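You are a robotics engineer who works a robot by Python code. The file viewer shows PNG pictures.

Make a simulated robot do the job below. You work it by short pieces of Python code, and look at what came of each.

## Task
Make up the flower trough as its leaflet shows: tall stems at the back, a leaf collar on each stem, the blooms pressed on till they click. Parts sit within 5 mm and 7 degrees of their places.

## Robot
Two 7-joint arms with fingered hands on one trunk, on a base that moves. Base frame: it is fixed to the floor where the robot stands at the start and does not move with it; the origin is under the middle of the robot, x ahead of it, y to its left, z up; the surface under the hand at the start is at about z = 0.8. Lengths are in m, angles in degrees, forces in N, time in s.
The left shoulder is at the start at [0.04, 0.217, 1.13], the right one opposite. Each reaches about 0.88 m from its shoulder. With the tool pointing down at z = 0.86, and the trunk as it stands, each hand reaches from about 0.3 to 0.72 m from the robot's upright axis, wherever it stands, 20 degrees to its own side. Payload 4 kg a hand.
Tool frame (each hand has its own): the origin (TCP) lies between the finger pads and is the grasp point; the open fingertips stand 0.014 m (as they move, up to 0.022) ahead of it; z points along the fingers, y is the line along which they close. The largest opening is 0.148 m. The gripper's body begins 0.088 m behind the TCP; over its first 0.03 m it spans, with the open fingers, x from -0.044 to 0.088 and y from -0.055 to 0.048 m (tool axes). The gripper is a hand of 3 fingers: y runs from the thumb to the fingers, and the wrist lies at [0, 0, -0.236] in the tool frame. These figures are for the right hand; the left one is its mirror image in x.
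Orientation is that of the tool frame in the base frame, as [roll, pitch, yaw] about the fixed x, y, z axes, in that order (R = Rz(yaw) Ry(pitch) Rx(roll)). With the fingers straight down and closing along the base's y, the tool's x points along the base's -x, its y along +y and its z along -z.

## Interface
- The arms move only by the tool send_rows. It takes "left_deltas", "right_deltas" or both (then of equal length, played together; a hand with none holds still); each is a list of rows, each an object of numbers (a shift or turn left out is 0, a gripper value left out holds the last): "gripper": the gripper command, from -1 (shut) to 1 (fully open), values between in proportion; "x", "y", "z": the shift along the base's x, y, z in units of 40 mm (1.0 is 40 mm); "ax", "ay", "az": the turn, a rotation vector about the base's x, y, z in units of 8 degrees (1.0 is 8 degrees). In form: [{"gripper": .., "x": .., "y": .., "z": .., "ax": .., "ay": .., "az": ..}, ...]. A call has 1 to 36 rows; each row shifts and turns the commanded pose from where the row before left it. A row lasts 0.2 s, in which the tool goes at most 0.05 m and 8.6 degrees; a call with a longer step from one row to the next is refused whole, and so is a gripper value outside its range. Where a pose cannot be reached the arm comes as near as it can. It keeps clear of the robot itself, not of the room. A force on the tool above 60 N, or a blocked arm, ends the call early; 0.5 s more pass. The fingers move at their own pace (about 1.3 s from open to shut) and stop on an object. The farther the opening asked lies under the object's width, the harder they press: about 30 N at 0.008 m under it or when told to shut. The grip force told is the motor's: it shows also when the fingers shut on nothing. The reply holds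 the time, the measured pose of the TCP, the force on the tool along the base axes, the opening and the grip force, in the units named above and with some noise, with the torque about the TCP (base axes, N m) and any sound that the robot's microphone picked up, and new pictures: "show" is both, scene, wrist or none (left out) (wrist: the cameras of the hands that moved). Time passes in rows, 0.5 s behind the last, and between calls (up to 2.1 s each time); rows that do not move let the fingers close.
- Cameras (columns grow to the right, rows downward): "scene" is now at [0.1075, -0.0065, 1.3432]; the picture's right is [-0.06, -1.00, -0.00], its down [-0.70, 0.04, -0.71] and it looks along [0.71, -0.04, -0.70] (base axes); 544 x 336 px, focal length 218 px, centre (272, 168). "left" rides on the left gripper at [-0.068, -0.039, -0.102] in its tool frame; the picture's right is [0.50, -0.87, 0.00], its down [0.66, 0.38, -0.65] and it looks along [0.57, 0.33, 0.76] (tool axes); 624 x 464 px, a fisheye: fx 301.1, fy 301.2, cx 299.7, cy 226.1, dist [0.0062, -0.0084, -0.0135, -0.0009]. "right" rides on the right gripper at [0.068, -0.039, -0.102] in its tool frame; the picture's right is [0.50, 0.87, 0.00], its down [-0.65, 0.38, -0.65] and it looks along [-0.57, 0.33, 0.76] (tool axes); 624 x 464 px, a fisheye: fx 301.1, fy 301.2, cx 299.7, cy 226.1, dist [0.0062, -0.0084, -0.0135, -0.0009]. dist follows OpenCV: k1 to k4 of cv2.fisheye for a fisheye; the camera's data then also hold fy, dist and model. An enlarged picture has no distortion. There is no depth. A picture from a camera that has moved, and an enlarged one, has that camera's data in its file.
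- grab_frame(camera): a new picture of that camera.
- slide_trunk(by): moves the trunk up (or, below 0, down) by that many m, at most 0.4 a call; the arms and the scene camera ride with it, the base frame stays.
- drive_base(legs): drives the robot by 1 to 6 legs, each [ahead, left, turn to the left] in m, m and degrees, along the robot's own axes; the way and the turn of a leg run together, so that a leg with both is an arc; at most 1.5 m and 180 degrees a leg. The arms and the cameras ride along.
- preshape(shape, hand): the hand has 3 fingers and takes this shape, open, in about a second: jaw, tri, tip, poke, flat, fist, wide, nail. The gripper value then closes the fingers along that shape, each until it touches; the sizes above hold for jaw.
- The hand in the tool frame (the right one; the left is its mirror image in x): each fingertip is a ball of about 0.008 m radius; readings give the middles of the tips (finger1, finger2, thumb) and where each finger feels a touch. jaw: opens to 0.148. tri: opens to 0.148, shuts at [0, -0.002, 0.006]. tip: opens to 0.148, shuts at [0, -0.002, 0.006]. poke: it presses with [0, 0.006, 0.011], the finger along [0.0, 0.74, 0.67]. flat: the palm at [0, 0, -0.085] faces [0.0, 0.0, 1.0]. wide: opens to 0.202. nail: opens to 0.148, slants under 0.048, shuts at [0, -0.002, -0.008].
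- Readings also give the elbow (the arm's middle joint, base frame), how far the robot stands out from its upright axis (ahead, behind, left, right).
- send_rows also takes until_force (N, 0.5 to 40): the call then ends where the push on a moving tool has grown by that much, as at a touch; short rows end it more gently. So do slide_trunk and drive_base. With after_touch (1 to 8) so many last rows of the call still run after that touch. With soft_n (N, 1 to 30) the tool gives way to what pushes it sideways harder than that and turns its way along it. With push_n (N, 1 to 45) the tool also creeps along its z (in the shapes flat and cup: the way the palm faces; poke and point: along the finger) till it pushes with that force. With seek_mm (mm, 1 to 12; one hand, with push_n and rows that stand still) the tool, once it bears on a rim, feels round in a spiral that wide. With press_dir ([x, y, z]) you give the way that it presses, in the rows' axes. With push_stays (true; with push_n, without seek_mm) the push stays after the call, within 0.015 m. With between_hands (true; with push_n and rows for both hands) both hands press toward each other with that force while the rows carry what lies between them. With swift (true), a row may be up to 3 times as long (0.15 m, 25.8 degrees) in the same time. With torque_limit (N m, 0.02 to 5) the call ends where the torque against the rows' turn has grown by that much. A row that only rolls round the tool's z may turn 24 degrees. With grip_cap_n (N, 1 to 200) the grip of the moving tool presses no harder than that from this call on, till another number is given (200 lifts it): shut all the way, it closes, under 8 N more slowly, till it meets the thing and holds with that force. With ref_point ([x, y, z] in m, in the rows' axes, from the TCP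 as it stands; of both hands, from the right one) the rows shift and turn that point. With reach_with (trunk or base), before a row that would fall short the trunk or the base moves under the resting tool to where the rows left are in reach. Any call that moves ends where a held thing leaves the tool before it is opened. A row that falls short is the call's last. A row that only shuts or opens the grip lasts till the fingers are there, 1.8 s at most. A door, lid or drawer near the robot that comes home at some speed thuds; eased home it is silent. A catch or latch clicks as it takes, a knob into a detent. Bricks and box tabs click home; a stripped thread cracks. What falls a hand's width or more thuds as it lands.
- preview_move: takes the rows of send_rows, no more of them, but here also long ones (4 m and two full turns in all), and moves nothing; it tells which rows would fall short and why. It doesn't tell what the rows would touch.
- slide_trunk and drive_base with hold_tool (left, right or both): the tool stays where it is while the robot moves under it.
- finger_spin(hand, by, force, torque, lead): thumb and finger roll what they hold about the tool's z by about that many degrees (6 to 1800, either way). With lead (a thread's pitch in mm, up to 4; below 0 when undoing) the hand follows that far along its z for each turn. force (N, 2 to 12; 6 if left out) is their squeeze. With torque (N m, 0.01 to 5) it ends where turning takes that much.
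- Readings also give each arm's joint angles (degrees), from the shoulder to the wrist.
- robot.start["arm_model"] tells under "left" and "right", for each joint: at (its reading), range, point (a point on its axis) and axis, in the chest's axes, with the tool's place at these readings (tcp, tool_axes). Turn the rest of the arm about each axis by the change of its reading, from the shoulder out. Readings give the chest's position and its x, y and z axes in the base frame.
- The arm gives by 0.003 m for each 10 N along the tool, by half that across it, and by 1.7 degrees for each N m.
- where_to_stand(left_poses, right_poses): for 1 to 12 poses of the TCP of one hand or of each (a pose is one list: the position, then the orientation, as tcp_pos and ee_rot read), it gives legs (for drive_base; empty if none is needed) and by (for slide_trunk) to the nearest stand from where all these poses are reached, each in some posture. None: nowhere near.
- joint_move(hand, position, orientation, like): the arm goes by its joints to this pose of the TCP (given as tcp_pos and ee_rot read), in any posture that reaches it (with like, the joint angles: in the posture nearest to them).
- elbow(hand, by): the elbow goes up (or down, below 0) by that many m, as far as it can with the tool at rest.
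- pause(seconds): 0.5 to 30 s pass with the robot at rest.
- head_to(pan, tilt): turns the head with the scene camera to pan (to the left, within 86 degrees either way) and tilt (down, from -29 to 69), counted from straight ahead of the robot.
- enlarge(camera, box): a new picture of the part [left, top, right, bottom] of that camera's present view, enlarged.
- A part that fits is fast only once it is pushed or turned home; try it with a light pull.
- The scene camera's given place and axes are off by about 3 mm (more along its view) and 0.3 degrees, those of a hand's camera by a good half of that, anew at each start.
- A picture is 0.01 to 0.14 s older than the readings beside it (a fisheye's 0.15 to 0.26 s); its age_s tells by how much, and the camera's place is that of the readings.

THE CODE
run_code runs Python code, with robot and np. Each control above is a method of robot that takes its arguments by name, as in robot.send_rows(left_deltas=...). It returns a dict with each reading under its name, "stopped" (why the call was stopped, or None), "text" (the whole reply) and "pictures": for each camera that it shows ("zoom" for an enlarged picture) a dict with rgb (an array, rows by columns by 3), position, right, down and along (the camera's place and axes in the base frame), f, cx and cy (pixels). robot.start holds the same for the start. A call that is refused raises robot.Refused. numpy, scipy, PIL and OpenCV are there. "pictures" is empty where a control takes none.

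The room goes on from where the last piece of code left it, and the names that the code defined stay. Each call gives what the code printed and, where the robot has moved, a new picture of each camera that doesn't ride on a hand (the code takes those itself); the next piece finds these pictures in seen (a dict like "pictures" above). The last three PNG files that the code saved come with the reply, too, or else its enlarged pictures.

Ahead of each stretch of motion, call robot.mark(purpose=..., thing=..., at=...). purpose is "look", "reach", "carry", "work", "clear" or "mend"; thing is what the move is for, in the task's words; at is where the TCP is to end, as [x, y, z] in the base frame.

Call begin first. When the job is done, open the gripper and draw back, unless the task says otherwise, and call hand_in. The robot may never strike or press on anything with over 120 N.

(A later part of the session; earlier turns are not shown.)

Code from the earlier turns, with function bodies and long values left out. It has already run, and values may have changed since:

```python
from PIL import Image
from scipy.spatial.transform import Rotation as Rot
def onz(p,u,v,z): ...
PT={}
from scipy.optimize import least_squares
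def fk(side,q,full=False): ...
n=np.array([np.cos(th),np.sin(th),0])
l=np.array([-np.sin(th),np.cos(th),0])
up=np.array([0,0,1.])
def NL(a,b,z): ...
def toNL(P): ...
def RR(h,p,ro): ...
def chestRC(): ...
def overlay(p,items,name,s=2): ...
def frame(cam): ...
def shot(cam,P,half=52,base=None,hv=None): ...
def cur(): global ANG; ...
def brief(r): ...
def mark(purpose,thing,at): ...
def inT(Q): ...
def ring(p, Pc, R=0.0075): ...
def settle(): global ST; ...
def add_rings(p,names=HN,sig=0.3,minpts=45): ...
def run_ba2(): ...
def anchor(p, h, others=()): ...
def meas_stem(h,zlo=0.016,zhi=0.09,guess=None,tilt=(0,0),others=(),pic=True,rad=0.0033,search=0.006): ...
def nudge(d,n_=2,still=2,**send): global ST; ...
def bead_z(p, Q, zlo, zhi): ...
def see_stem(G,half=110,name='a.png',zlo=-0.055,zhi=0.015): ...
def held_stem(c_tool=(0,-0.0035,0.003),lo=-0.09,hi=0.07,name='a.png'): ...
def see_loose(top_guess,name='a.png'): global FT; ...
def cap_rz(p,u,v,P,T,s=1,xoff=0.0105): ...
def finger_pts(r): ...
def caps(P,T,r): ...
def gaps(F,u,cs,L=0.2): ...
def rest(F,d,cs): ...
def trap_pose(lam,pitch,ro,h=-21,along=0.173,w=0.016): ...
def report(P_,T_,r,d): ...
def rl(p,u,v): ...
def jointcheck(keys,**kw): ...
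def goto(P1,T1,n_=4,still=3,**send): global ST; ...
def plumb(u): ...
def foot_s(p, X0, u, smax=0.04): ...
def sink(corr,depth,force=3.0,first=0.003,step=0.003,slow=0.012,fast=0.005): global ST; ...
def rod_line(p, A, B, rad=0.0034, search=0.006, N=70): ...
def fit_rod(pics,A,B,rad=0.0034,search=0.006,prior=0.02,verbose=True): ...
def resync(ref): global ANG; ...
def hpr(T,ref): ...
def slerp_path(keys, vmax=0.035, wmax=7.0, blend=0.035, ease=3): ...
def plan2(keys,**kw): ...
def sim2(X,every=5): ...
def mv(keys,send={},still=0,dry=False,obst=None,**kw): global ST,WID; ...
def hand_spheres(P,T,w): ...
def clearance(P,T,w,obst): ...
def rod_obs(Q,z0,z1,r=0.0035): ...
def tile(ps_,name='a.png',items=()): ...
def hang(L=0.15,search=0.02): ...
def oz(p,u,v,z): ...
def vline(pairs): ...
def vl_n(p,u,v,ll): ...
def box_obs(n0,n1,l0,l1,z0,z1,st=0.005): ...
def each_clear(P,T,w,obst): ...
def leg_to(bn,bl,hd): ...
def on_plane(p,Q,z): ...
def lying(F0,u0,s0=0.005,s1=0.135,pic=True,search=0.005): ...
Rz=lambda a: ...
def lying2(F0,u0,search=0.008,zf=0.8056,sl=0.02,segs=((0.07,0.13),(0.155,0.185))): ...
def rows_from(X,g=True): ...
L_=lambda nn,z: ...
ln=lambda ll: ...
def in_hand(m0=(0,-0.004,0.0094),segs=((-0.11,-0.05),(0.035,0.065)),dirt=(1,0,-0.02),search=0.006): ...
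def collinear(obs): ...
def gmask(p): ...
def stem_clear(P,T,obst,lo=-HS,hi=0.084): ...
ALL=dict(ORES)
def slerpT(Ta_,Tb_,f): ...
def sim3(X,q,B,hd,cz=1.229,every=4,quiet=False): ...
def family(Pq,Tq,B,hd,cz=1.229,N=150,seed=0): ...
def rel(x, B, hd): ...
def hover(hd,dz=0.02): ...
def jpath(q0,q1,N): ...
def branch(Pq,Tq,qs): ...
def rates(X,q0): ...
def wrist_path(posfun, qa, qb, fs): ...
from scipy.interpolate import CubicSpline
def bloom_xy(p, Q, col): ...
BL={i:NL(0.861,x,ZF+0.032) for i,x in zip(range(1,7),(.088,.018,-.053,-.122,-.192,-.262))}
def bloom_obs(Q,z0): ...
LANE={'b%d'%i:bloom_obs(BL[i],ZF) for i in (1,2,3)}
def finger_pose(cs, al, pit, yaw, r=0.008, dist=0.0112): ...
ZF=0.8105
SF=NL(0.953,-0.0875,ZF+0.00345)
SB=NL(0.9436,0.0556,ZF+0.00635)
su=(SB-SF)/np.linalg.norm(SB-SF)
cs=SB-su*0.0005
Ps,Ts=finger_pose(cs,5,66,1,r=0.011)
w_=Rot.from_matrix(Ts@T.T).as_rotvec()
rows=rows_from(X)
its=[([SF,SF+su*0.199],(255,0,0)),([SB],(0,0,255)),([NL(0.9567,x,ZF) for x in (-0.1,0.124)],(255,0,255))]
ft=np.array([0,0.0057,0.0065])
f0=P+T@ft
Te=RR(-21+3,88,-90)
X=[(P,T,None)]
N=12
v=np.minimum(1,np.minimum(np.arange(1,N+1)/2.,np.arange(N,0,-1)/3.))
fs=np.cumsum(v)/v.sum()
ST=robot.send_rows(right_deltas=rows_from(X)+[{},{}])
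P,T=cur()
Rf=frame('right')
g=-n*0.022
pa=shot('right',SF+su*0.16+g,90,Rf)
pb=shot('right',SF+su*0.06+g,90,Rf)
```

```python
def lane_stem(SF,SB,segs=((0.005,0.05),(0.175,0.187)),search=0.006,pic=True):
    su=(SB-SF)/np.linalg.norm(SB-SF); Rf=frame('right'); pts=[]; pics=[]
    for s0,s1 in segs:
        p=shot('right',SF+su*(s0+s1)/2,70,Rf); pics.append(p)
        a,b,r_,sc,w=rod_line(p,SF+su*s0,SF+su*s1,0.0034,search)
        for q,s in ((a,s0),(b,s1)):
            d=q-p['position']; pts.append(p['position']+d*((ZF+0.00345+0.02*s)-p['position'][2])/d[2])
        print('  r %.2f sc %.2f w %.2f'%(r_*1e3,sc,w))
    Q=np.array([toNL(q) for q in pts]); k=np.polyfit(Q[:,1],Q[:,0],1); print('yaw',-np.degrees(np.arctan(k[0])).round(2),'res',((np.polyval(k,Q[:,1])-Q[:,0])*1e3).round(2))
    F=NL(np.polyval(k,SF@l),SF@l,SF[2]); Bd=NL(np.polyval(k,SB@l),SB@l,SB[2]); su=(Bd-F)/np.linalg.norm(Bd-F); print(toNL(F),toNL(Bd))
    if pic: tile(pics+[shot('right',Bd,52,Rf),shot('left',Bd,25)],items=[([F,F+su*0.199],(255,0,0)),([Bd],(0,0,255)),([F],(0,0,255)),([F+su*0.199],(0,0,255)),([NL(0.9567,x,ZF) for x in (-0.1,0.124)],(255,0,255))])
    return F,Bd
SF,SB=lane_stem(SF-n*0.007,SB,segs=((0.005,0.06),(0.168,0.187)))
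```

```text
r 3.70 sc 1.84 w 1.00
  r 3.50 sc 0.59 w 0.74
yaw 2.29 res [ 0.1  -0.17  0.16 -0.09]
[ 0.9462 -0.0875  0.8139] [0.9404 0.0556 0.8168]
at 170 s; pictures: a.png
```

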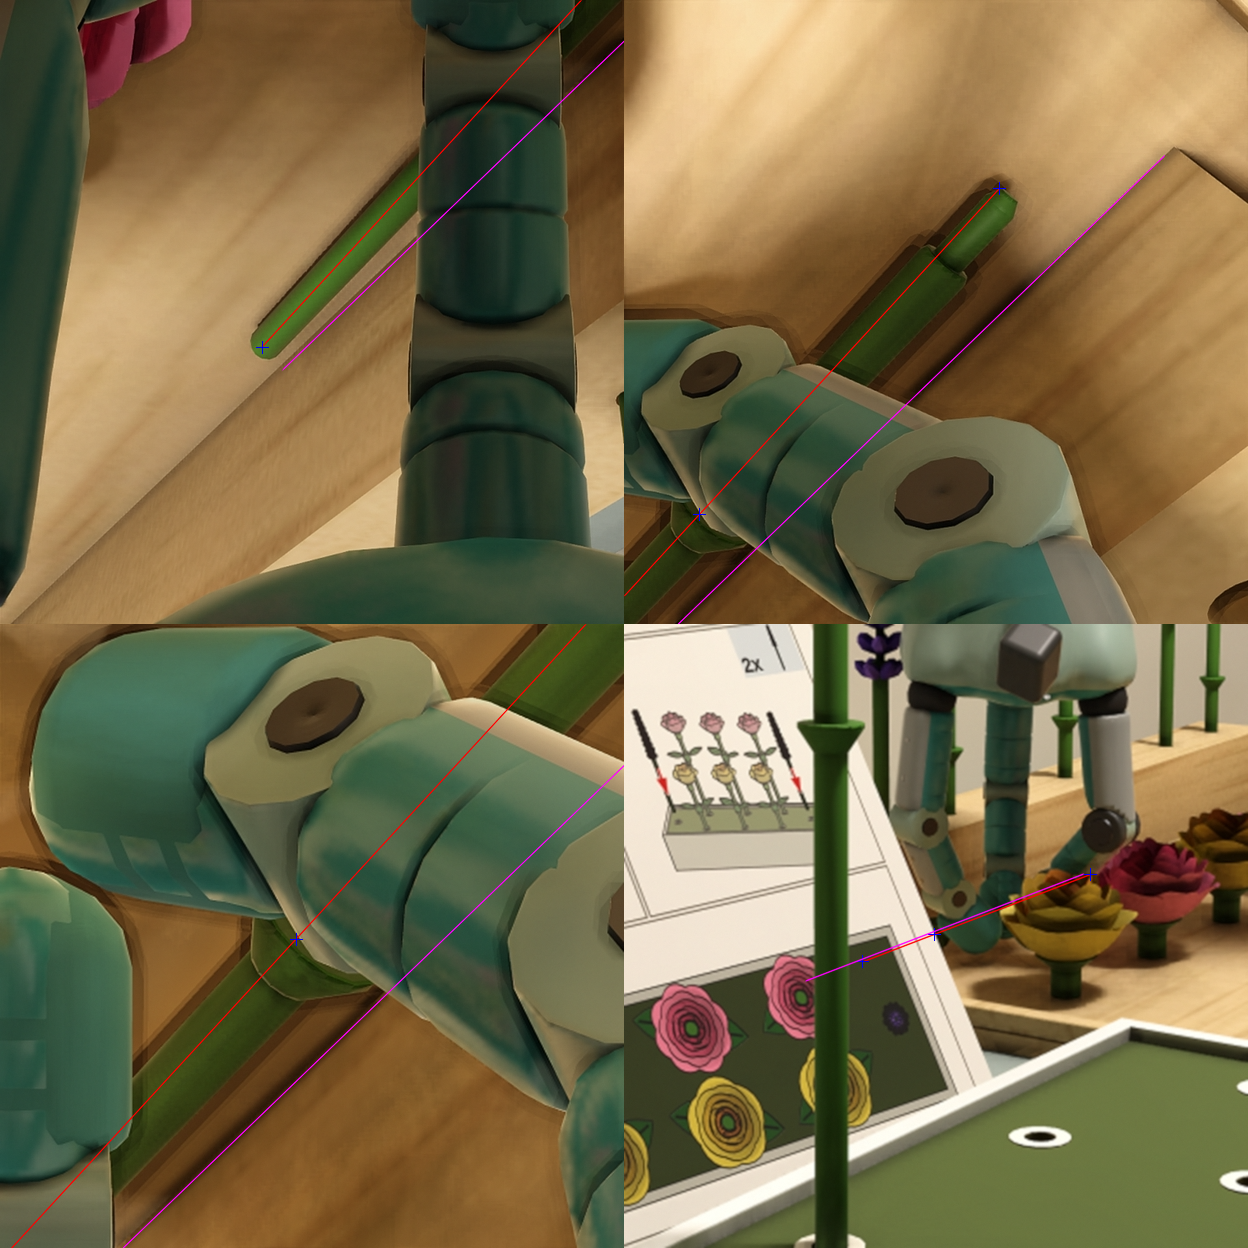

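```python
SF=NL(0.9462,-0.0875,ZF+0.00345); SB=NL(0.9422,0.0552,ZF+0.00635); su=(SB-SF)/np.linalg.norm(SB-SF)
ft=np.array([0,0.0065,0.006])
def fpose(nn,ll,zz,pit,yaw): 
    Tq=RR(-21+yaw,pit,-90); return NL(nn,ll,zz)-Tq@ft,Tq
P,T=cur(); f0=toNL(P+T@ft); print(f0)
a_=fpose(0.926,0.0552,0.835,78,2); b_=fpose(0.9432,0.0552,0.8345,66,1); c_=fpose(0.9435,0.0552,0.832,66,1)
keys=[(a_[0],a_[1],0.010),(b_[0],b_[1],0.010),(c_[0],c_[1],0.010)]
mark('mend','dropped tall stem: roll it away from the rack',c_[0])
mv(keys,vmax=0.008,wmax=5,blend=0.006,ease=2,obst=LANE,still=1)
ST=robot.send_rows(right_deltas=[dict(z=-0.001/0.04)]*7,until_force=2.0); brief(ST); settle(); brief(ST)
P,T=cur(); print(toNL(P+T@ft))
Rf=frame('right')
pa=shot('right',SF+su*0.16,90,Rf); pb=shot('right',SF+su*0.06,90,Rf)
its=[([SF,SF+su*0.199],(255,0,0)),([SB],(0,0,255)),([NL(0.9567,x,ZF) for x in (-0.1,0.124)],(255,0,255))]
tile([pa,pb],items=its)
```

```text
[0.9154 0.0544 0.825 ]
least clearance 2.5 mm ('rack', [-11.0, 7.0, 6.0]) row 6 of 6
rows 7 at [0.9348 0.0556 0.8341] err mm [-0.3  0.6 -0.7]
t 172.1 stop None F [1.1, -0.2, -0.7] M [-0.02, -0.02, 0.01] w 0.0091 grip 0.0 q [ 56  69 -75  78  79 -64  71] el [ 0.63 -0.11  1.15]
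    right_fingertips: [[0.0107, 0.0062, 0.0059], [-0.0115, 0.0071, 0.0061], [0.0011, -0.0136, 0.0064]]
t 174.1 stop None F [0.0, 0.9, 0.2] M [0.0, 0.03, -0.02] w 0.0096 grip 0.0 q [ 55  69 -75  78  78 -64  71] el [ 0.63 -0.11  1.15]
    right_fingertips: [[0.0108, 0.007, 0.006], [-0.0115, 0.0071, 0.0061], [0.0011, -0.0136, 0.0064]]
    right_touch: [[0.0108, 0.0015, 0.0134], -, -]
t 174.7 stop None F [-1.0, 0.2, 0.1] M [0.02, 0.0, 0.0] w 0.0104 grip 0.1 q [ 55  69 -75  78  78 -64  71] el [ 0.63 -0.11  1.15]
    right_mean force: [-0.11, -0.15, 0.2]
    right_fingertips: [[0.0123, 0.0074, 0.0057], [-0.0115, 0.0071, 0.0061], [0.0011, -0.0136, 0.0064]]
    right_touch: [-, -, [0.001, -0.0086, 0.0108]]
[0.9446 0.0544 0.8261]
at 175 s; pictures: scene, a.png
```

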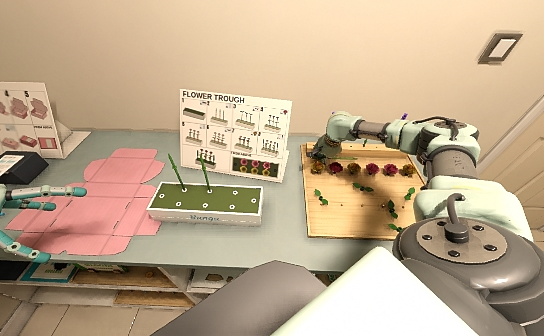

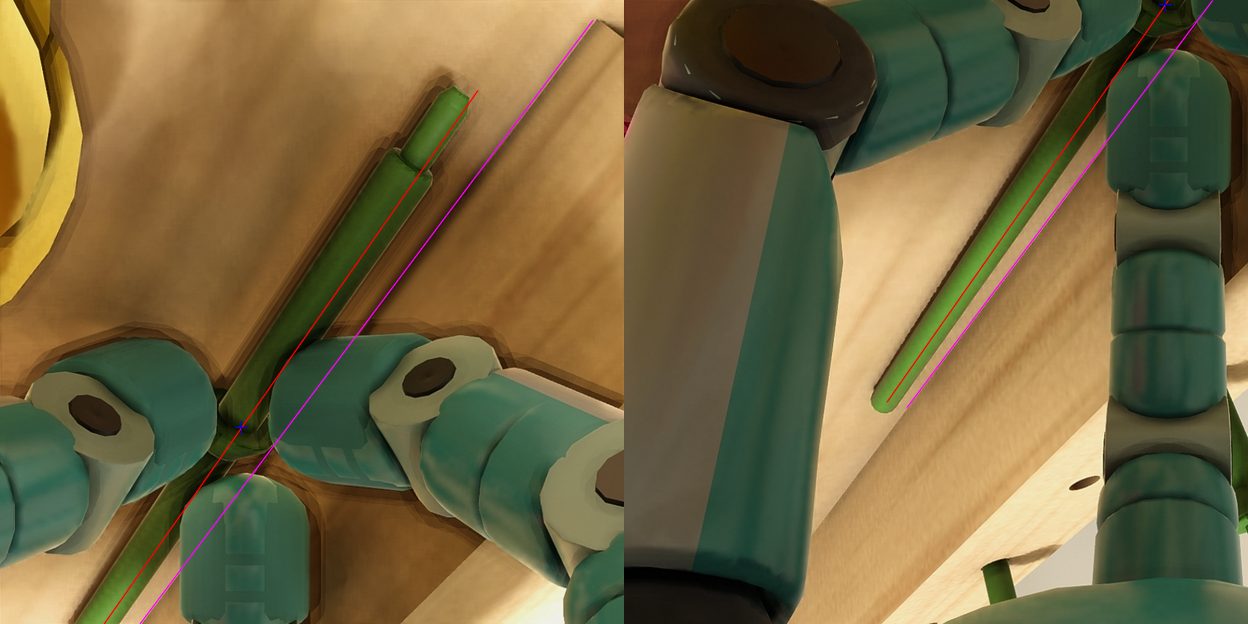

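```python
P,T=cur(); f0=P+T@ft
Te=RR(-21+1,80,-90); X=[(P,T,None)]
for f,g in ((0.0,0.1),(0.02,0.2),(0.08,0.3),(0.2,0.42),(0.35,0.54),(0.5,0.66),(0.65,0.78),(0.8,0.88),(0.92,0.96),(1,1)):
    Tq=slerpT(T,Te,g); X.append((f0-n*0.0165*f-Tq@ft,Tq,None))
ST=robot.send_rows(right_deltas=rows_from(X)+[{}],push_n=2,press_dir=[0,0,-1]); brief(ST)
P,T=cur(); print(toNL(P+T@ft))
Rf=frame('right'); g=-n*0.013
pa=shot('right',SF+su*0.16+g,90,Rf); pb=shot('right',SF+su*0.06+g,90,Rf)
tile([pa,pb],items=its+[([SF+g,SF+su*0.199+g],(255,255,0))])
```

```text
t 177.6 stop None F [1.8, 0.0, 2.0] M [-0.01, -0.01, -0.03] w 0.0111 grip 0.1 q [ 59  64 -74  67  98 -78  61] el [ 0.64 -0.08  1.14]
    right_fingertips: [[0.0119, 0.0069, 0.0053], [-0.0112, 0.0062, 0.0057], [0.0011, -0.0136, 0.0064]]
    right_touch: [[0.0126, 0.0016, 0.0134], [-0.011, 0.0011, 0.0122], [0.0005, -0.008, 0.0104]]
[0.9283 0.0549 0.8239]
at 178 s; pictures: scene, a.png
```

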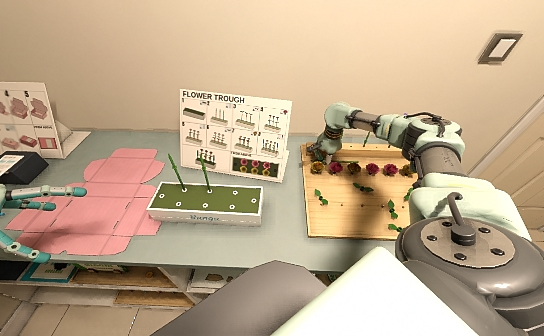

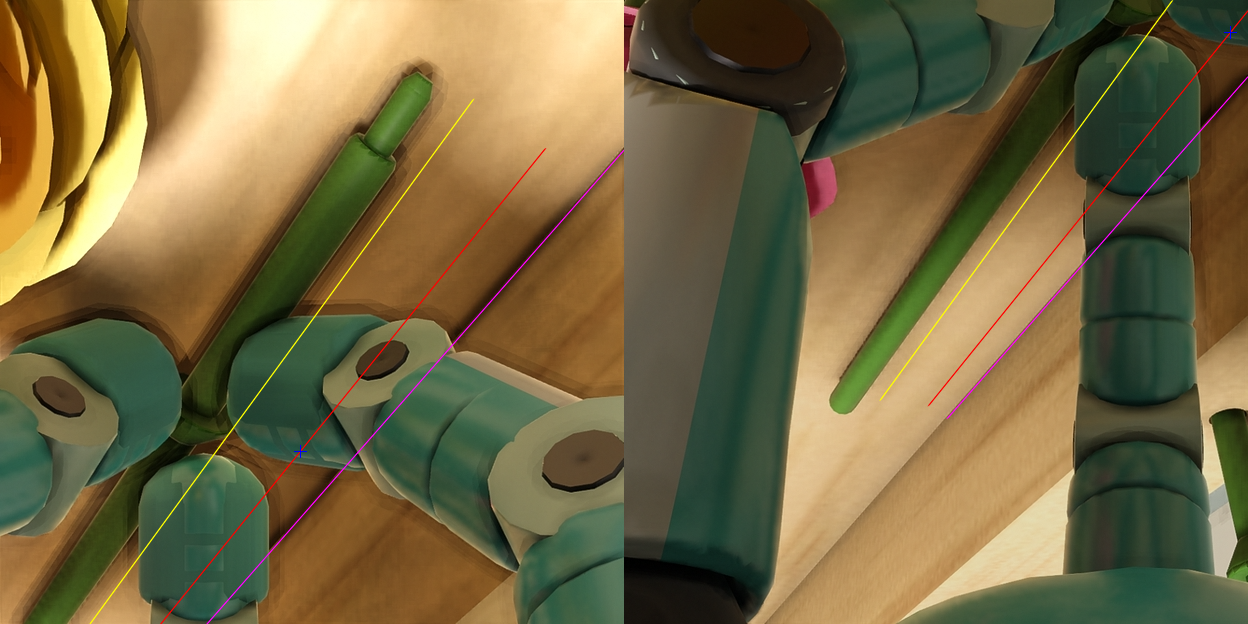

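```python
tipP=onz(pa,421,76,ZF+0.0074); footP=onz(pb,843-624,403,ZF+0.00345); print(toNL(tipP),toNL(footP),np.linalg.norm(tipP-footP))
su=(tipP-footP)/np.linalg.norm(tipP-footP); SB=tipP-su*0.0548; SF=SB-su*0.1442
print('bead',toNL(SB),'in tool',(inT(SB)*1e3).round(1),'dir',(T.T@su).round(3),'yaw',np.degrees(np.arctan2(-su@n,su@l)))
yaw=np.degrees(np.arctan2(-su@n,su@l))
for dn in (0,0.002):
  for pit in (84,86,88):
    Tg=RR(-21+yaw,pit,-90); Pg=SB-n*dn-su*0.001-Tg@np.array([0,-0.0035,0.0085]); print(dn,pit,toNL(Pg),each_clear(Pg,Tg,0.024,LANE))
pz=shot('right',SB,40,Rf); tile([pz,shot('scene',SB,20)],items=[([SB],(255,0,0))])
```

```text
[0.9201 0.1103 0.8179] [ 0.925  -0.0912  0.8139] 0.20156409685574125
bead [0.9214 0.0555 0.8168] in tool [ 0.7 -1.5 11.7] dir [ 1.    -0.002 -0.022] yaw 1.403116015422906
0 84 [0.924  0.0545 0.8256] {'b1': 4.8, 'b2': 3.7, 'b3': 70.0, 'rack': 4.5, 's2': 22.3, 's3': 25.1, 's5': 114.0}
0 86 [0.9243 0.0546 0.8255] {'b1': 5.9, 'b2': 5.0, 'b3': 70.6, 'rack': 3.1, 's2': 17.5, 's3': 23.5, 's5': 113.6}
0 88 [0.9246 0.0546 0.8254] {'b1': 7.1, 'b2': 6.3, 'b3': 71.2, 'rack': 1.6, 's2': 12.6, 's3': 22.0, 's5': 113.2}
0.002 84 [0.922  0.0545 0.8256] {'b1': 4.0, 'b2': 2.8, 'b3': 69.9, 'rack': 6.5, 's2': 24.3, 's3': 26.8, 's5': 114.5}
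0.002 86 [0.9223 0.0546 0.8255] {'b1': 5.0, 'b2': 4.0, 'b3': 70.4, 'rack': 5.0, 's2': 19.4, 's3': 25.2, 's5': 114.1}
0.002 88 [0.9226 0.0546 0.8254] {'b1': 6.2, 'b2': 5.4, 'b3': 71.1, 'rack': 3.6, 's2': 14.5, 's3': 23.7, 's5': 113.7}
at 178 s; pictures: a.png
```

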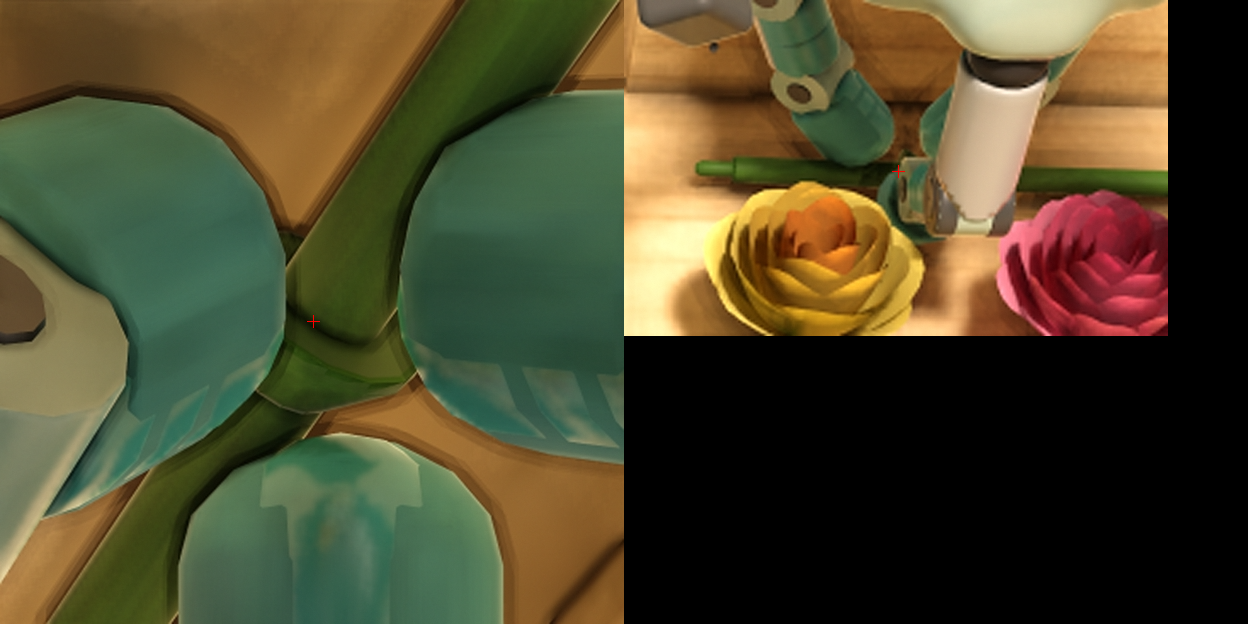

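```python
P,T=cur(); c0=P+T@np.array([0,-0.0015,0.013])
Tg=RR(-21+1.4,86,-90)
Pg=NL(0.9215-0.002,0.0552,ZF+0.00635)-Tg@np.array([0,-0.0035,0.0085])
Pa=c0-n*0.002-Tg@np.array([0,-0.0015,0.013])
Pb=Pg.copy(); Pb[2]=Pa[2]+0.0005
X=[(P,T,None),(c0-n*0.001-slerpT(T,Tg,0.5)@np.array([0,-0.0015,0.013]),slerpT(T,Tg,0.5),None),(Pa,Tg,None),((Pa+Pb)/2,Tg,0.024),(Pb,Tg,0.024)]
mark('mend','dropped tall stem: pinch it at the bead',Pg)
ST=robot.send_rows(right_deltas=rows_from(X)+[{}]); WID=0.024; brief(ST)
P,T=cur(); print(toNL(P),toNL(P-Pg)*1e3)
SF,SB=lane_stem(SF-n*0.002,SB-n*0.002,segs=((0.005,0.06),(0.165,0.187)),search=0.004)
print((inT(SB)*1e3).round(1))
```

```text
t 178.9 stop None F [0.7, -0.9, 0.0] M [0.0, 0.0, -0.02] w 0.0239 grip 0.1 q [ 62  60 -73  56 106 -86  55] el [ 0.66 -0.06  1.14]
    right_fingertips: [[0.0182, 0.0104, 0.006], [-0.018, 0.0099, 0.006], [-0.0003, -0.02, 0.0064]]
[0.9229 0.0551 0.8286] [ 0.5495 -0.1996  3.0616]
  r 3.45 sc 1.38 w 1.00
  r 3.50 sc 1.41 w 1.00
yaw 3.0 res [ 0.   -0.   -0.01  0.01]
[ 0.9247 -0.0887  0.814 ] [0.9171 0.0555 0.8168]
[ 0.6 -6.6 11.4]
at 179 s; pictures: scene, a.png
```

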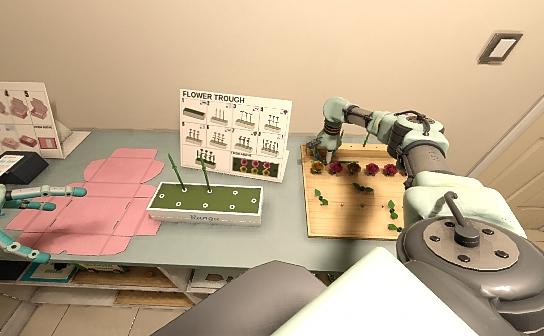

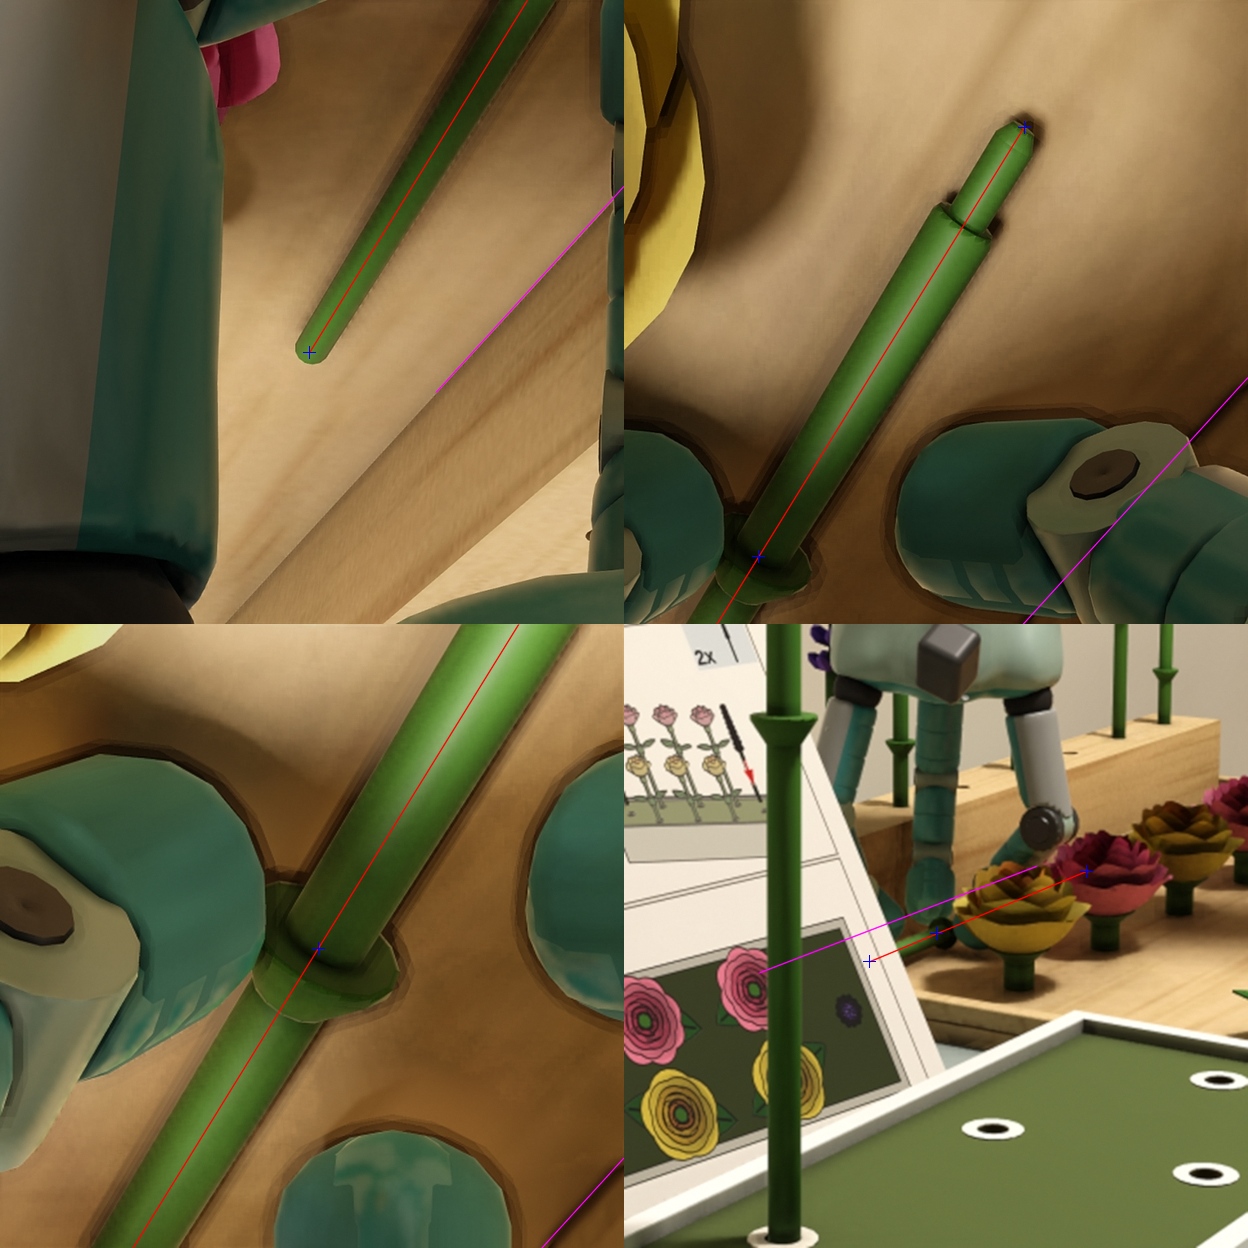

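```python
su=(SB-SF)/np.linalg.norm(SB-SF)
Tg=RR(-21+3,87,-90); Pg=SB-su*0.001-Tg@np.array([0,-0.0040,0.0085]); print(toNL(Pg),each_clear(Pg,Tg,0.024,LANE))
P,T=cur(); X=[(P,T,None)]
for f,zz in ((0.7,0.0028),(1,0.002),(1,0.001),(1,0.0),(1,-0.001),(1,-0.002),(1,-0.003)):
    q=P+(Pg-P)*f; q[2]=Pg[2]+zz; X.append((q,slerpT(T,Tg,f),None))
ST=robot.send_rows(right_deltas=rows_from(X),until_force=2.0); brief(ST); settle(); brief(ST)
P,T=cur(); print(toNL(P),toNL(P-Pg)*1e3)
SF,SB=lane_stem(SF,SB,segs=((0.005,0.06),(0.165,0.187)),search=0.004)
print((inT(SB)*1e3).round(1))
```

```text
[0.9207 0.0547 0.8255] {'b1': 5.8, 'b2': 3.2, 'b3': 69.3, 'rack': 5.1, 's2': 18.7, 's3': 25.4, 's5': 114.8}
t 181.0 stop stopped in row 7 (right hand): the force on the tool changed by as much as was asked; the commanded pose now lies on the row's line, as far along as the tool got F [-0.5, 0.0, 0.2] M [0.01, 0.0, 0.01] w 0.024 grip 0.0 q [ 61  60 -73  56 106 -86  53] el [ 0.66 -0.06  1.14]
    right_fingertips: [[0.0182, 0.0104, 0.006], [-0.018, 0.0099, 0.006], [-0.0003, -0.02, 0.0064]]
    stopped in row 7 (right hand): the force on the tool changed by as much as was asked; the commanded pose now lies on the row's line, as far along as the tool got
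t 181.5 stop None F [-0.9, 0.0, 0.2] M [-0.02, 0.02, 0.01] w 0.024 grip 0.1 q [ 61  60 -73  56 106 -86  53] el [ 0.66 -0.06  1.14]
    right_mean force: [0.01, 0.07, 0.42]
    right_fingertips: [[0.0182, 0.0104, 0.006], [-0.018, 0.0099, 0.006], [-0.0003, -0.02, 0.0064]]
    right_touch: [-, -, [-0.0039, -0.0206, 0.0148]]
[0.9194 0.0558 0.8236] [-1.3416  1.1113 -1.9246]
  r 3.40 sc 1.56 w 1.00
  r 3.40 sc 1.63 w 1.00
yaw 3.06 res [-0.    0.01 -0.02  0.02]
[ 0.9244 -0.0887  0.814 ] [0.9167 0.0555 0.8168]
[-0.2 -3.   6.6]
at 182 s; pictures: scene, a.png
```

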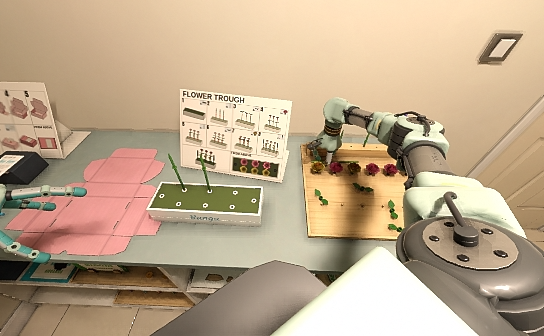

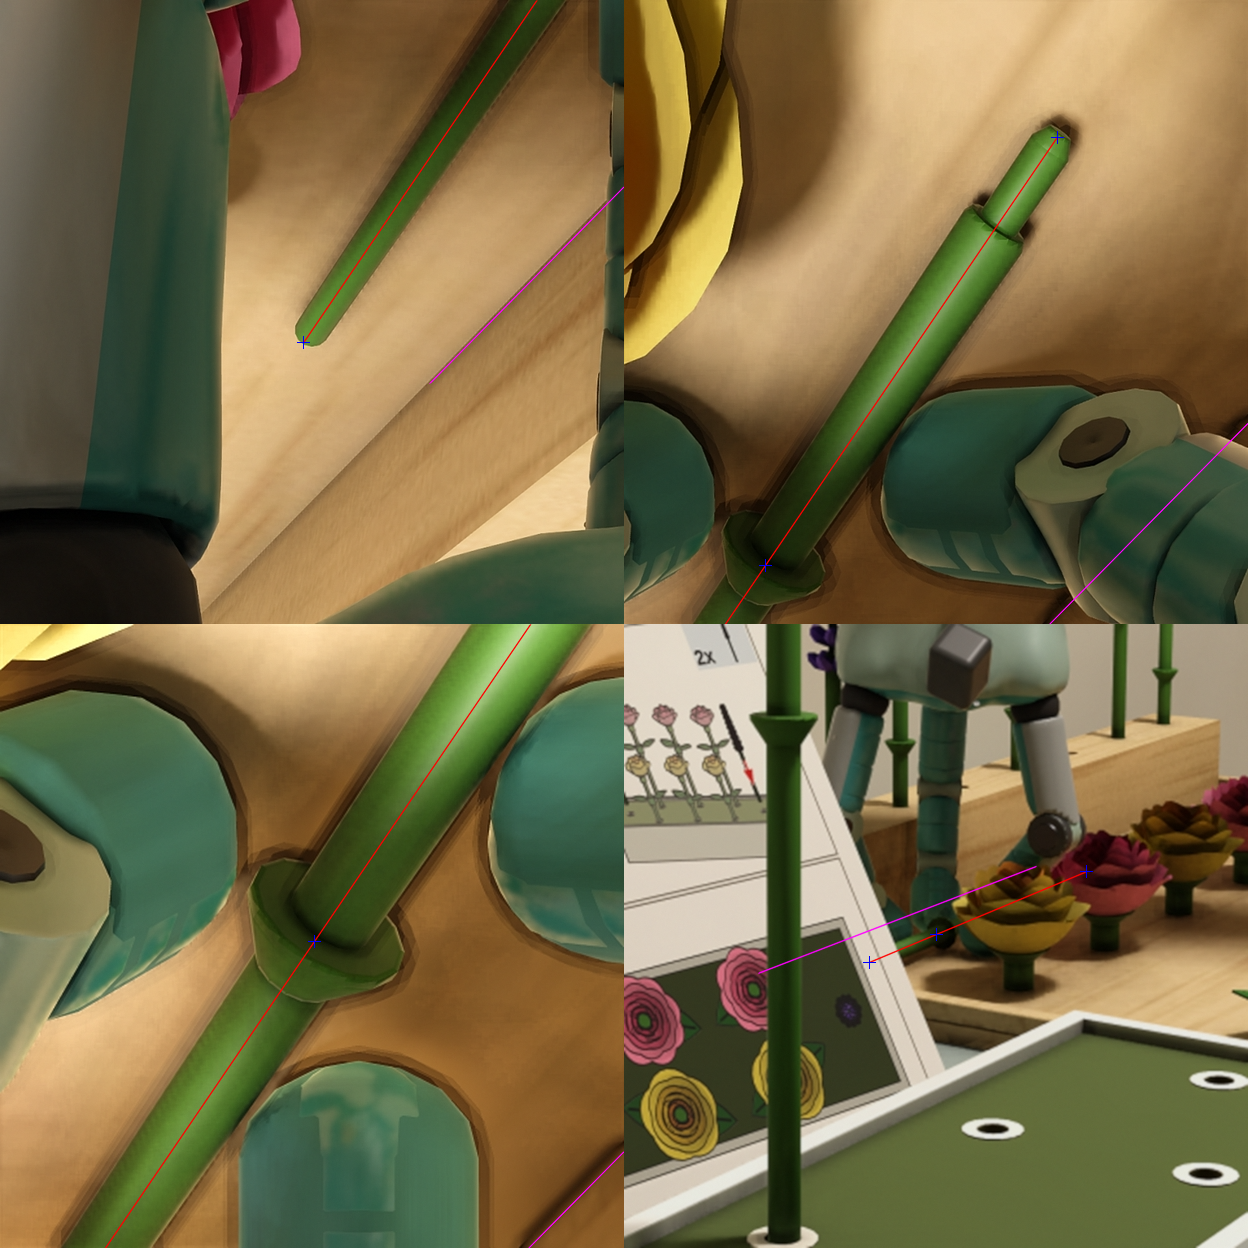

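```python
ST=robot.send_rows(right_deltas=[dict(gripper=-1),dict(),dict()],grip_cap_n=5); WID=0.0; brief(ST)
P,T=cur(); print(toNL(P))
SF,SB=lane_stem(SF,SB,segs=((0.005,0.06),(0.168,0.187)),search=0.006)
print((inT(SB)*1e3).round(1))
```

```text
t 183.1 stop None F [0.3, -0.4, 0.1] M [-0.03, -0.02, 0.06] w 0.0092 grip 4.6 q [ 61  60 -73  56 106 -86  53] el [ 0.66 -0.06  1.14]
    right_mean force: [0.06, -0.27, 0.68]
    right_fingertips: [[0.0057, 0.0044, 0.005], [-0.0056, 0.0051, 0.0059], [0.0006, -0.0166, 0.0063]]
    right_touch: [[0.0017, 0.0005, 0.0079], [-0.0028, 0.0008, 0.0088], [0.0005, -0.0108, 0.0076]]
[0.9193 0.0557 0.8234]
  r 3.45 sc 1.59 w 1.00
  r 3.40 sc 1.29 w 1.00
yaw 3.56 res [ 0.02 -0.03  0.04 -0.02]
[ 0.9237 -0.0887  0.814 ] [0.9147 0.0555 0.8168]
[-0.  -5.   6.3]
at 183 s; pictures: scene, a.png
```

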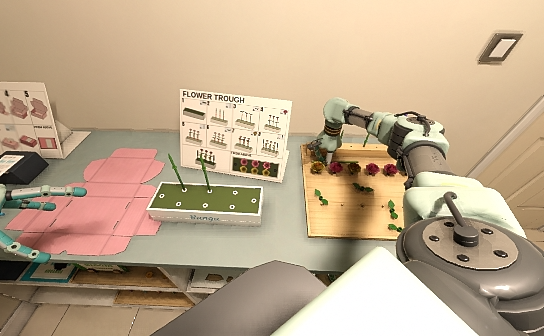

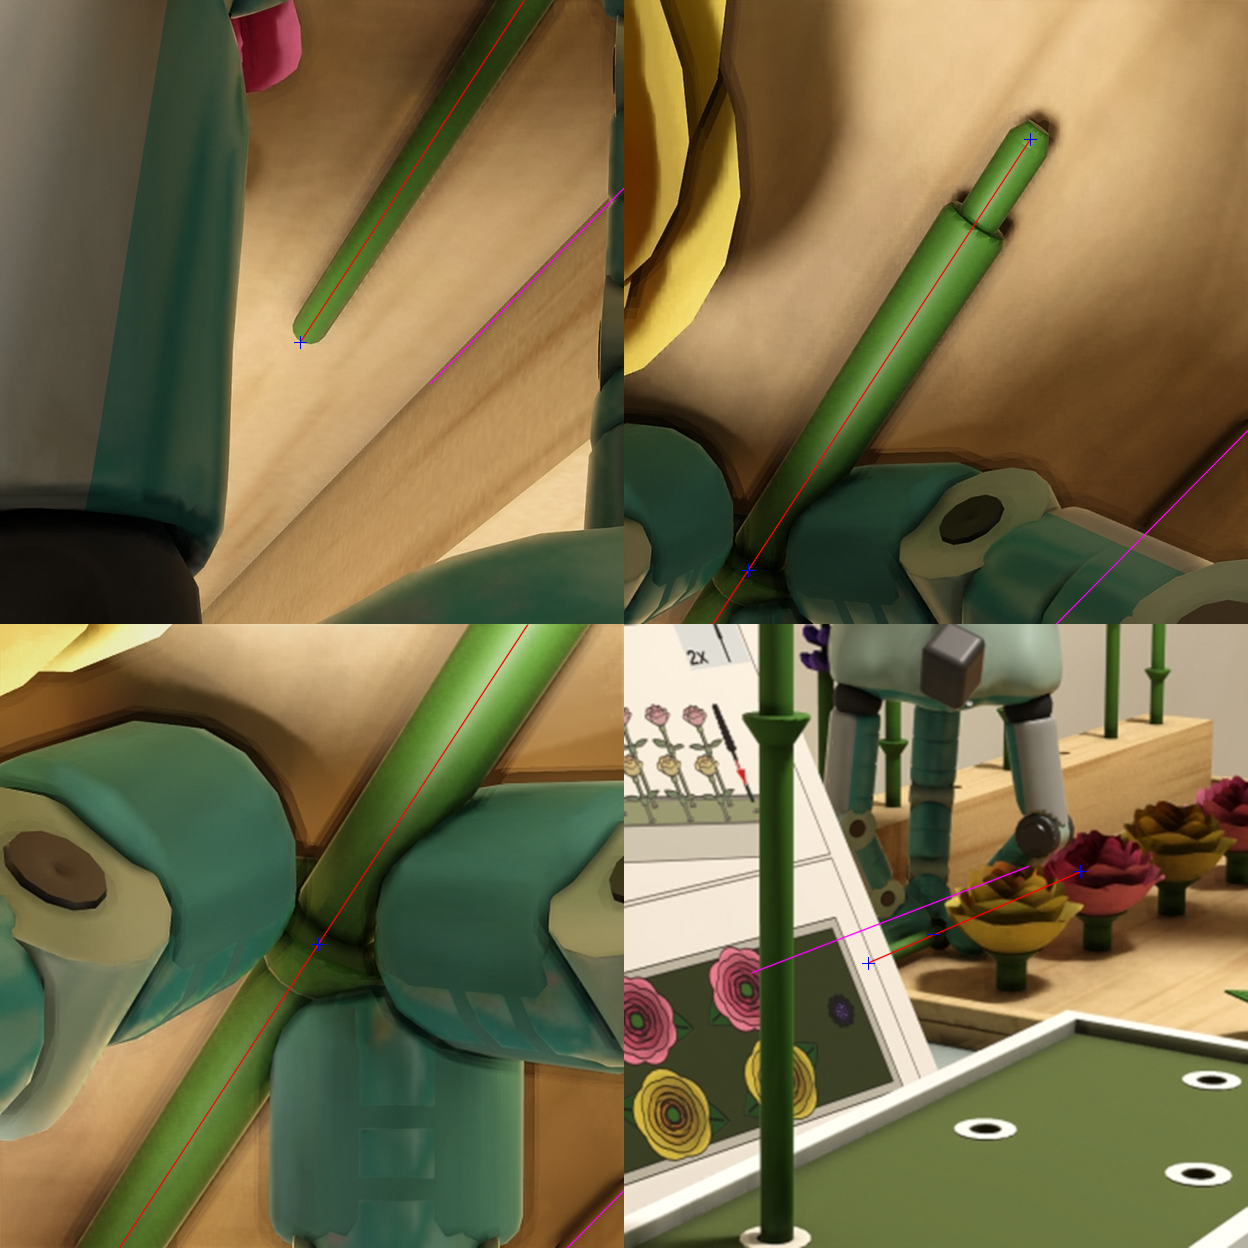

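```python
P,T=cur()
mark('carry','tall stem to the back row, right hole',P+up*0.06)
ST=robot.send_rows(right_deltas=[dict(z=z_/0.04) for z_ in (0.003,0.006,0.008,0.010,0.012,0.011,0.007,0.003)]+[{}]); brief(ST)
P,T=cur(); print(toNL(P))
HM=np.array([0.001,-0.005,0.0078]); HU=np.array([1,-0.008,-0.02]); HU/=np.linalg.norm(HU); HS=0.1442
c=P+T@HM; u=T@HU; Rf=frame('right')
pics=[shot('right',c-u*0.11,90,Rf),shot('right',c+u*0.035,70,Rf),shot('left',c-u*0.04,30),shot('scene',c-u*0.04,45)]
tile(pics,items=[([c-u*HS,c+u*0.0548],(255,0,0)),([c-u*HS],(0,0,255)),([c+u*0.0548],(0,0,255))])
```

```text
t 185.3 stop None F [-0.6, -0.4, 0.0] M [0.0, -0.02, 0.01] w 0.0084 grip 5.1 q [ 67  63 -72  61 110 -95  59] el [ 0.66 -0.07  1.16]
    right_fingertips: [[0.0062, 0.0043, 0.006], [-0.0061, 0.0045, 0.0056], [0.0006, -0.0166, 0.0063]]
    right_touch: [[0.0025, -0.0001, 0.0077], [-0.0032, -0.0008, 0.0082], [0.0004, -0.0106, 0.0063]]
[0.9193 0.0553 0.8839]
at 185 s; pictures: scene, a.png
```

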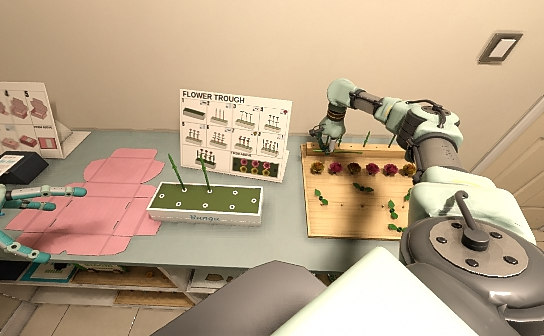

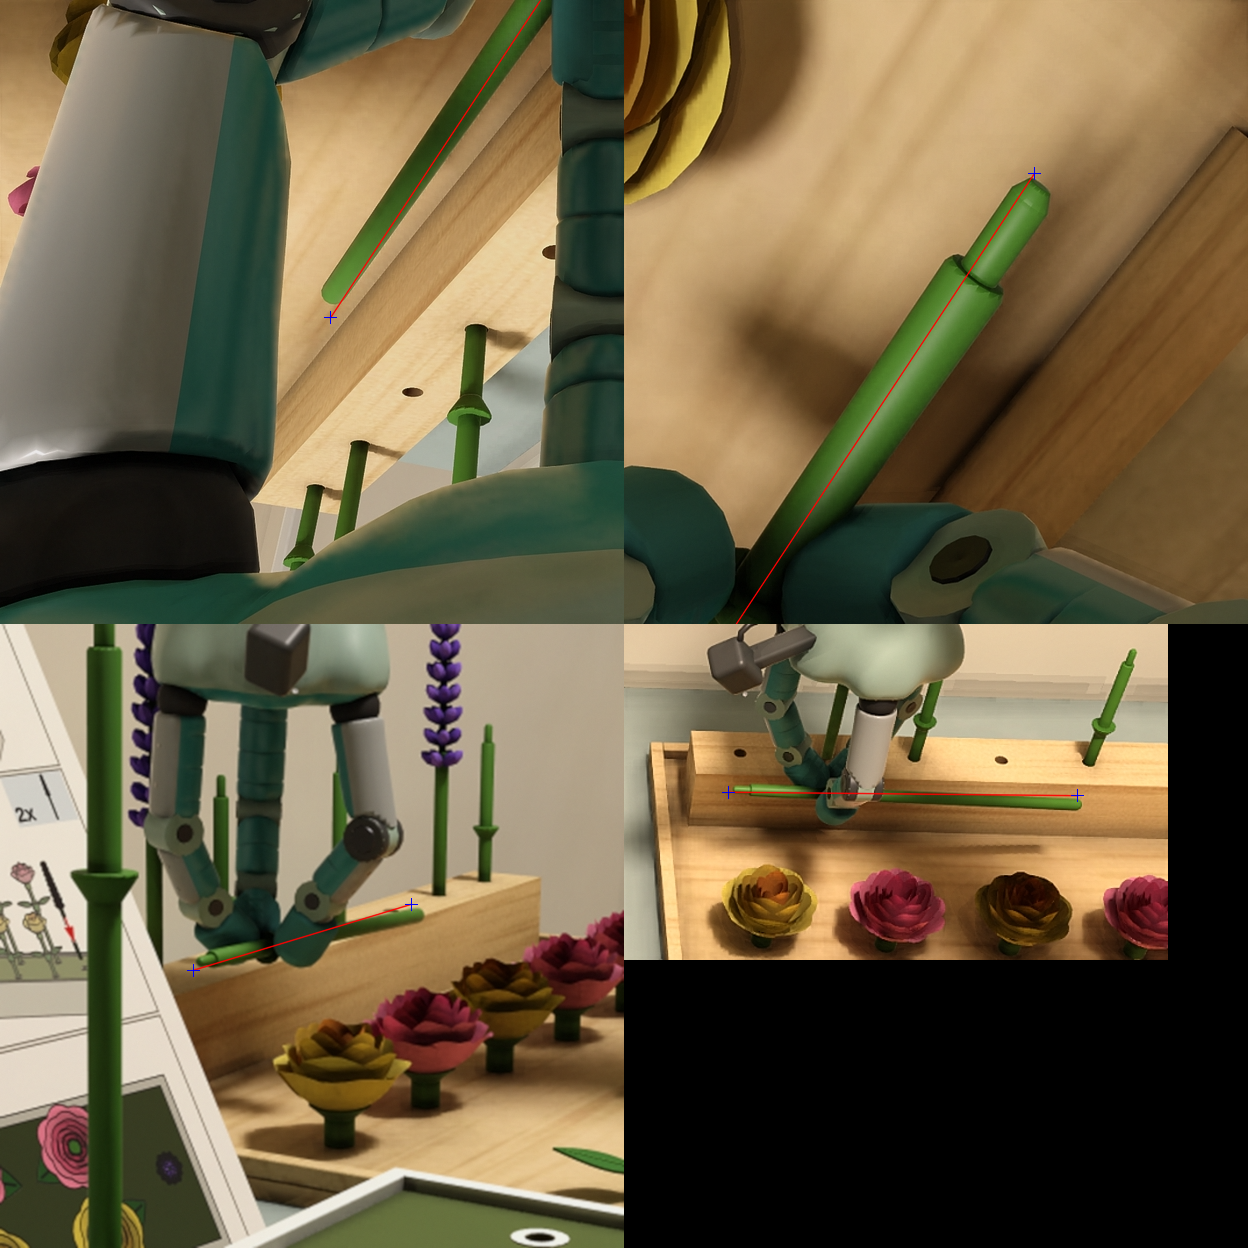

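```python
HU=np.array([1,-0.003,-0.045]); HU/=np.linalg.norm(HU); HM=np.array([0.0005,-0.005,0.0072])
ALL['b1']=LANE['b1']; ALL['b2']=LANE['b2']
for i in (3,4): ALL['b%d'%i]=bloom_obs(BL[i],ZF)
ALL['rack']=box_obs(0.955,0.998,-0.29,0.125,0.853,0.853)
def stem_clear(P,T,obst,lo=None,hi=0.055):
    S=np.array([P+T@(HM+HU*s) for s in np.linspace(-HS if lo is None else lo,hi,41)]); best=(9,None)
    for nm,(Q,r) in obst.items():
        d=(np.linalg.norm(S[:,None]-Q[None],axis=2)-0.004-r).min()
        if d<best[0]: best=(round(float(d),4),nm)
    return best
def eased(N,e=4):
    v=np.minimum(1,np.minimum(np.arange(1,N+1),np.arange(N,0,-1))/float(e)); return np.r_[0,np.cumsum(v)/v.sum()]
def wrist_sweep(vias,Pe,Te,qguess,N,wf=None,e=4):
    # TCP along a spline through vias; wrist joints blend from now to what the end pose needs
    P,T=cur(); q0=np.array(ST['right_joint angles'],float); qa,_=branch(P,T,q0); qb,_=branch(Pe,Te,qguess)
    pts=np.array([P]+list(vias)+[Pe]); d=np.r_[0,np.cumsum(np.linalg.norm(np.diff(pts,axis=0),axis=1))]
    cs=CubicSpline(d/d[-1],pts,bc_type='natural'); fs=eased(N,e); wf=wf or (lambda f:f); C,Rb=chestRC()
    for it in range(8):
        q=qa.copy(); X=[]
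        for f in fs:
            q[4:]=qa[4:]+(qb[4:]-qa[4:])*wf(f); tgt=Rb.T@(cs(f)-C)
            for _ in range(40):
                p,t,pts_,axs=fk('right',q,True); er=tgt-p
                if np.linalg.norm(er)<2e-5: break
                Jp=np.cross(axs,p-pts_).T[:,:4]; q[:4]+=np.degrees(Jp.T@np.linalg.solve(Jp@Jp.T+1e-5*np.eye(3),er))
            X.append((C+Rb@p,Rb@t,None))
        def g(w):
            qq=q.copy(); qq[4:]=w; return Rot.from_matrix(Te@(Rb@fk('right',qq)[1]).T).as_rotvec()
        qb[4:]=least_squares(g,qb[4:]).x
    X[0]=(P,T,None); X[-1]=(Pe,Te,None)
    Q,rt,er=rates(X,q0); rows=rows_from(X,False)
    print('q end',np.round(Q[-1]),'rates',rt.round(),'err',round(er,4),'step mm',round(max(np.linalg.norm([r['x'],r['y'],r['z']]) for r in rows)*40,1),'deg',round(max(np.linalg.norm([r['ax'],r['ay'],r['az']]) for r in rows)*8,1))
    print(robot.preview_move(right_deltas=rows)['text'].split('\n')[0])
    return X,rows
Ph,Th=hover(40,0.016); print(toNL(Ph))
X,rows=wrist_sweep([NL(0.895,0.06,0.95),NL(0.83,0.11,1.02),NL(0.765,0.21,1.06),NL(0.72,0.31,1.065)],Ph,Th,[53,64,-95,126,111,55,11],30)
print([stem_clear(x[0],x[1],ALL) for x in X][::2]); print([round(clearance(x[0],x[1],0.002,ALL)[0],3) for x in X])
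```

```text
[0.7042 0.3724 1.0278]
q end [ 50.  65. -85. 129. 124.  51.   3.] rates [1. 4. 2. 6. 1. 6. 3.] err 0.0002 step mm 18.9 deg 5.1
every row is in reach
[(0.0326, 'rack'), (0.0341, 'rack'), (0.0445, 'rack'), (0.0609, 'rack'), (0.067, 'b3'), (0.0746, 'b2'), (0.0721, 'b2'), (0.0786, 'b1'), (0.0774, 'b1'), (0.079, 'leaflet'), (0.0671, 'leaflet'), (0.0819, 'trough'), (0.0523, 'trough'), (0.0341, 'trough'), (0.0161, 'trough'), (0.0079, 'trough')]
[0.021, 0.023, 0.028, 0.033, 0.04, 0.047, 0.055, 0.064, 0.074, 0.086, 0.098, 0.106, 0.107, 0.109, 0.11, 0.113, 0.117, 0.124, 0.132, 0.138, 0.142, 0.147, 0.153, 0.16, 0.143, 0.126, 0.109, 0.093, 0.082, 0.074, 0.07]
at 185 s; pictures: scene
```

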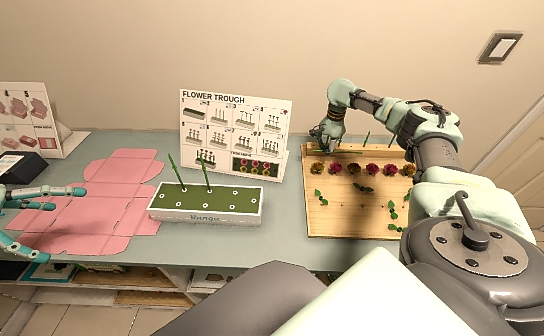

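```python
mark('carry','tall stem to the back row, right hole',Ph-up*0.052)
ST=robot.send_rows(right_deltas=rows+[{},{},{}]); brief(ST)
P,T=cur(); print(toNL(P),((P-Ph)*1e3).round(1))
H=PT['hB3']
if not ST['stopped']:
    off,uu,(ar,al_)=meas_stem('hB3',zlo=0.024,zhi=0.085,rad=0.0034,search=0.008)
    print('foot height',foot_s(al_,H+off,uu))
```

```text
t 190.8 stop stopped in row 25 (right hand): the held thing left the tool; the commanded pose is now the measured one F [-0.1, -0.1, -0.3] M [0.01, 0.0, 0.03] w 0.0 grip 0.1 q [ 23  83 -48 130 131  20   3] el [ 0.58 -0.19  1.18]
    right_fingertips: [[0.0049, 0.003, 0.007], [-0.006, 0.0029, 0.007], [0.0004, -0.0111, 0.0057]]
    heard: thud, thud
    stopped in row 25 (right hand): the held thing left the tool; the commanded pose is now the measured one
[0.7248 0.2904 1.0701] [-10.1 -83.9  42.4]
at 191 s; pictures: scene
```

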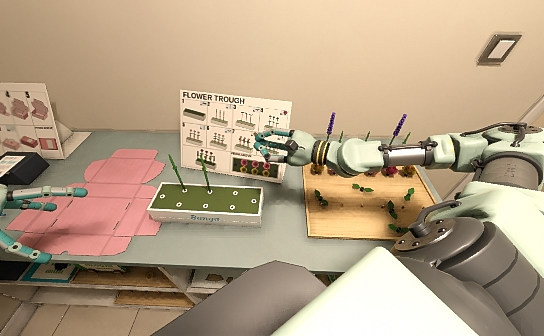

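```python
pr=frame('right'); pl_=frame('left')
Image.fromarray(np.hstack([overlay(pr,[],None,1),overlay(pl_,[],None,1)[::-1,::-1]])).save('a.png')
z=shot('scene',NL(0.72,0.25,0.83),150); overlay(z,[],'b.png',2)
z=shot('left',NL(0.72,0.3,0.85),120); Image.fromarray(overlay(z,[],None,2)[::-1,::-1]).save('c.png')
```

```text
at 191 s; pictures: a.png, b.png, c.png
```

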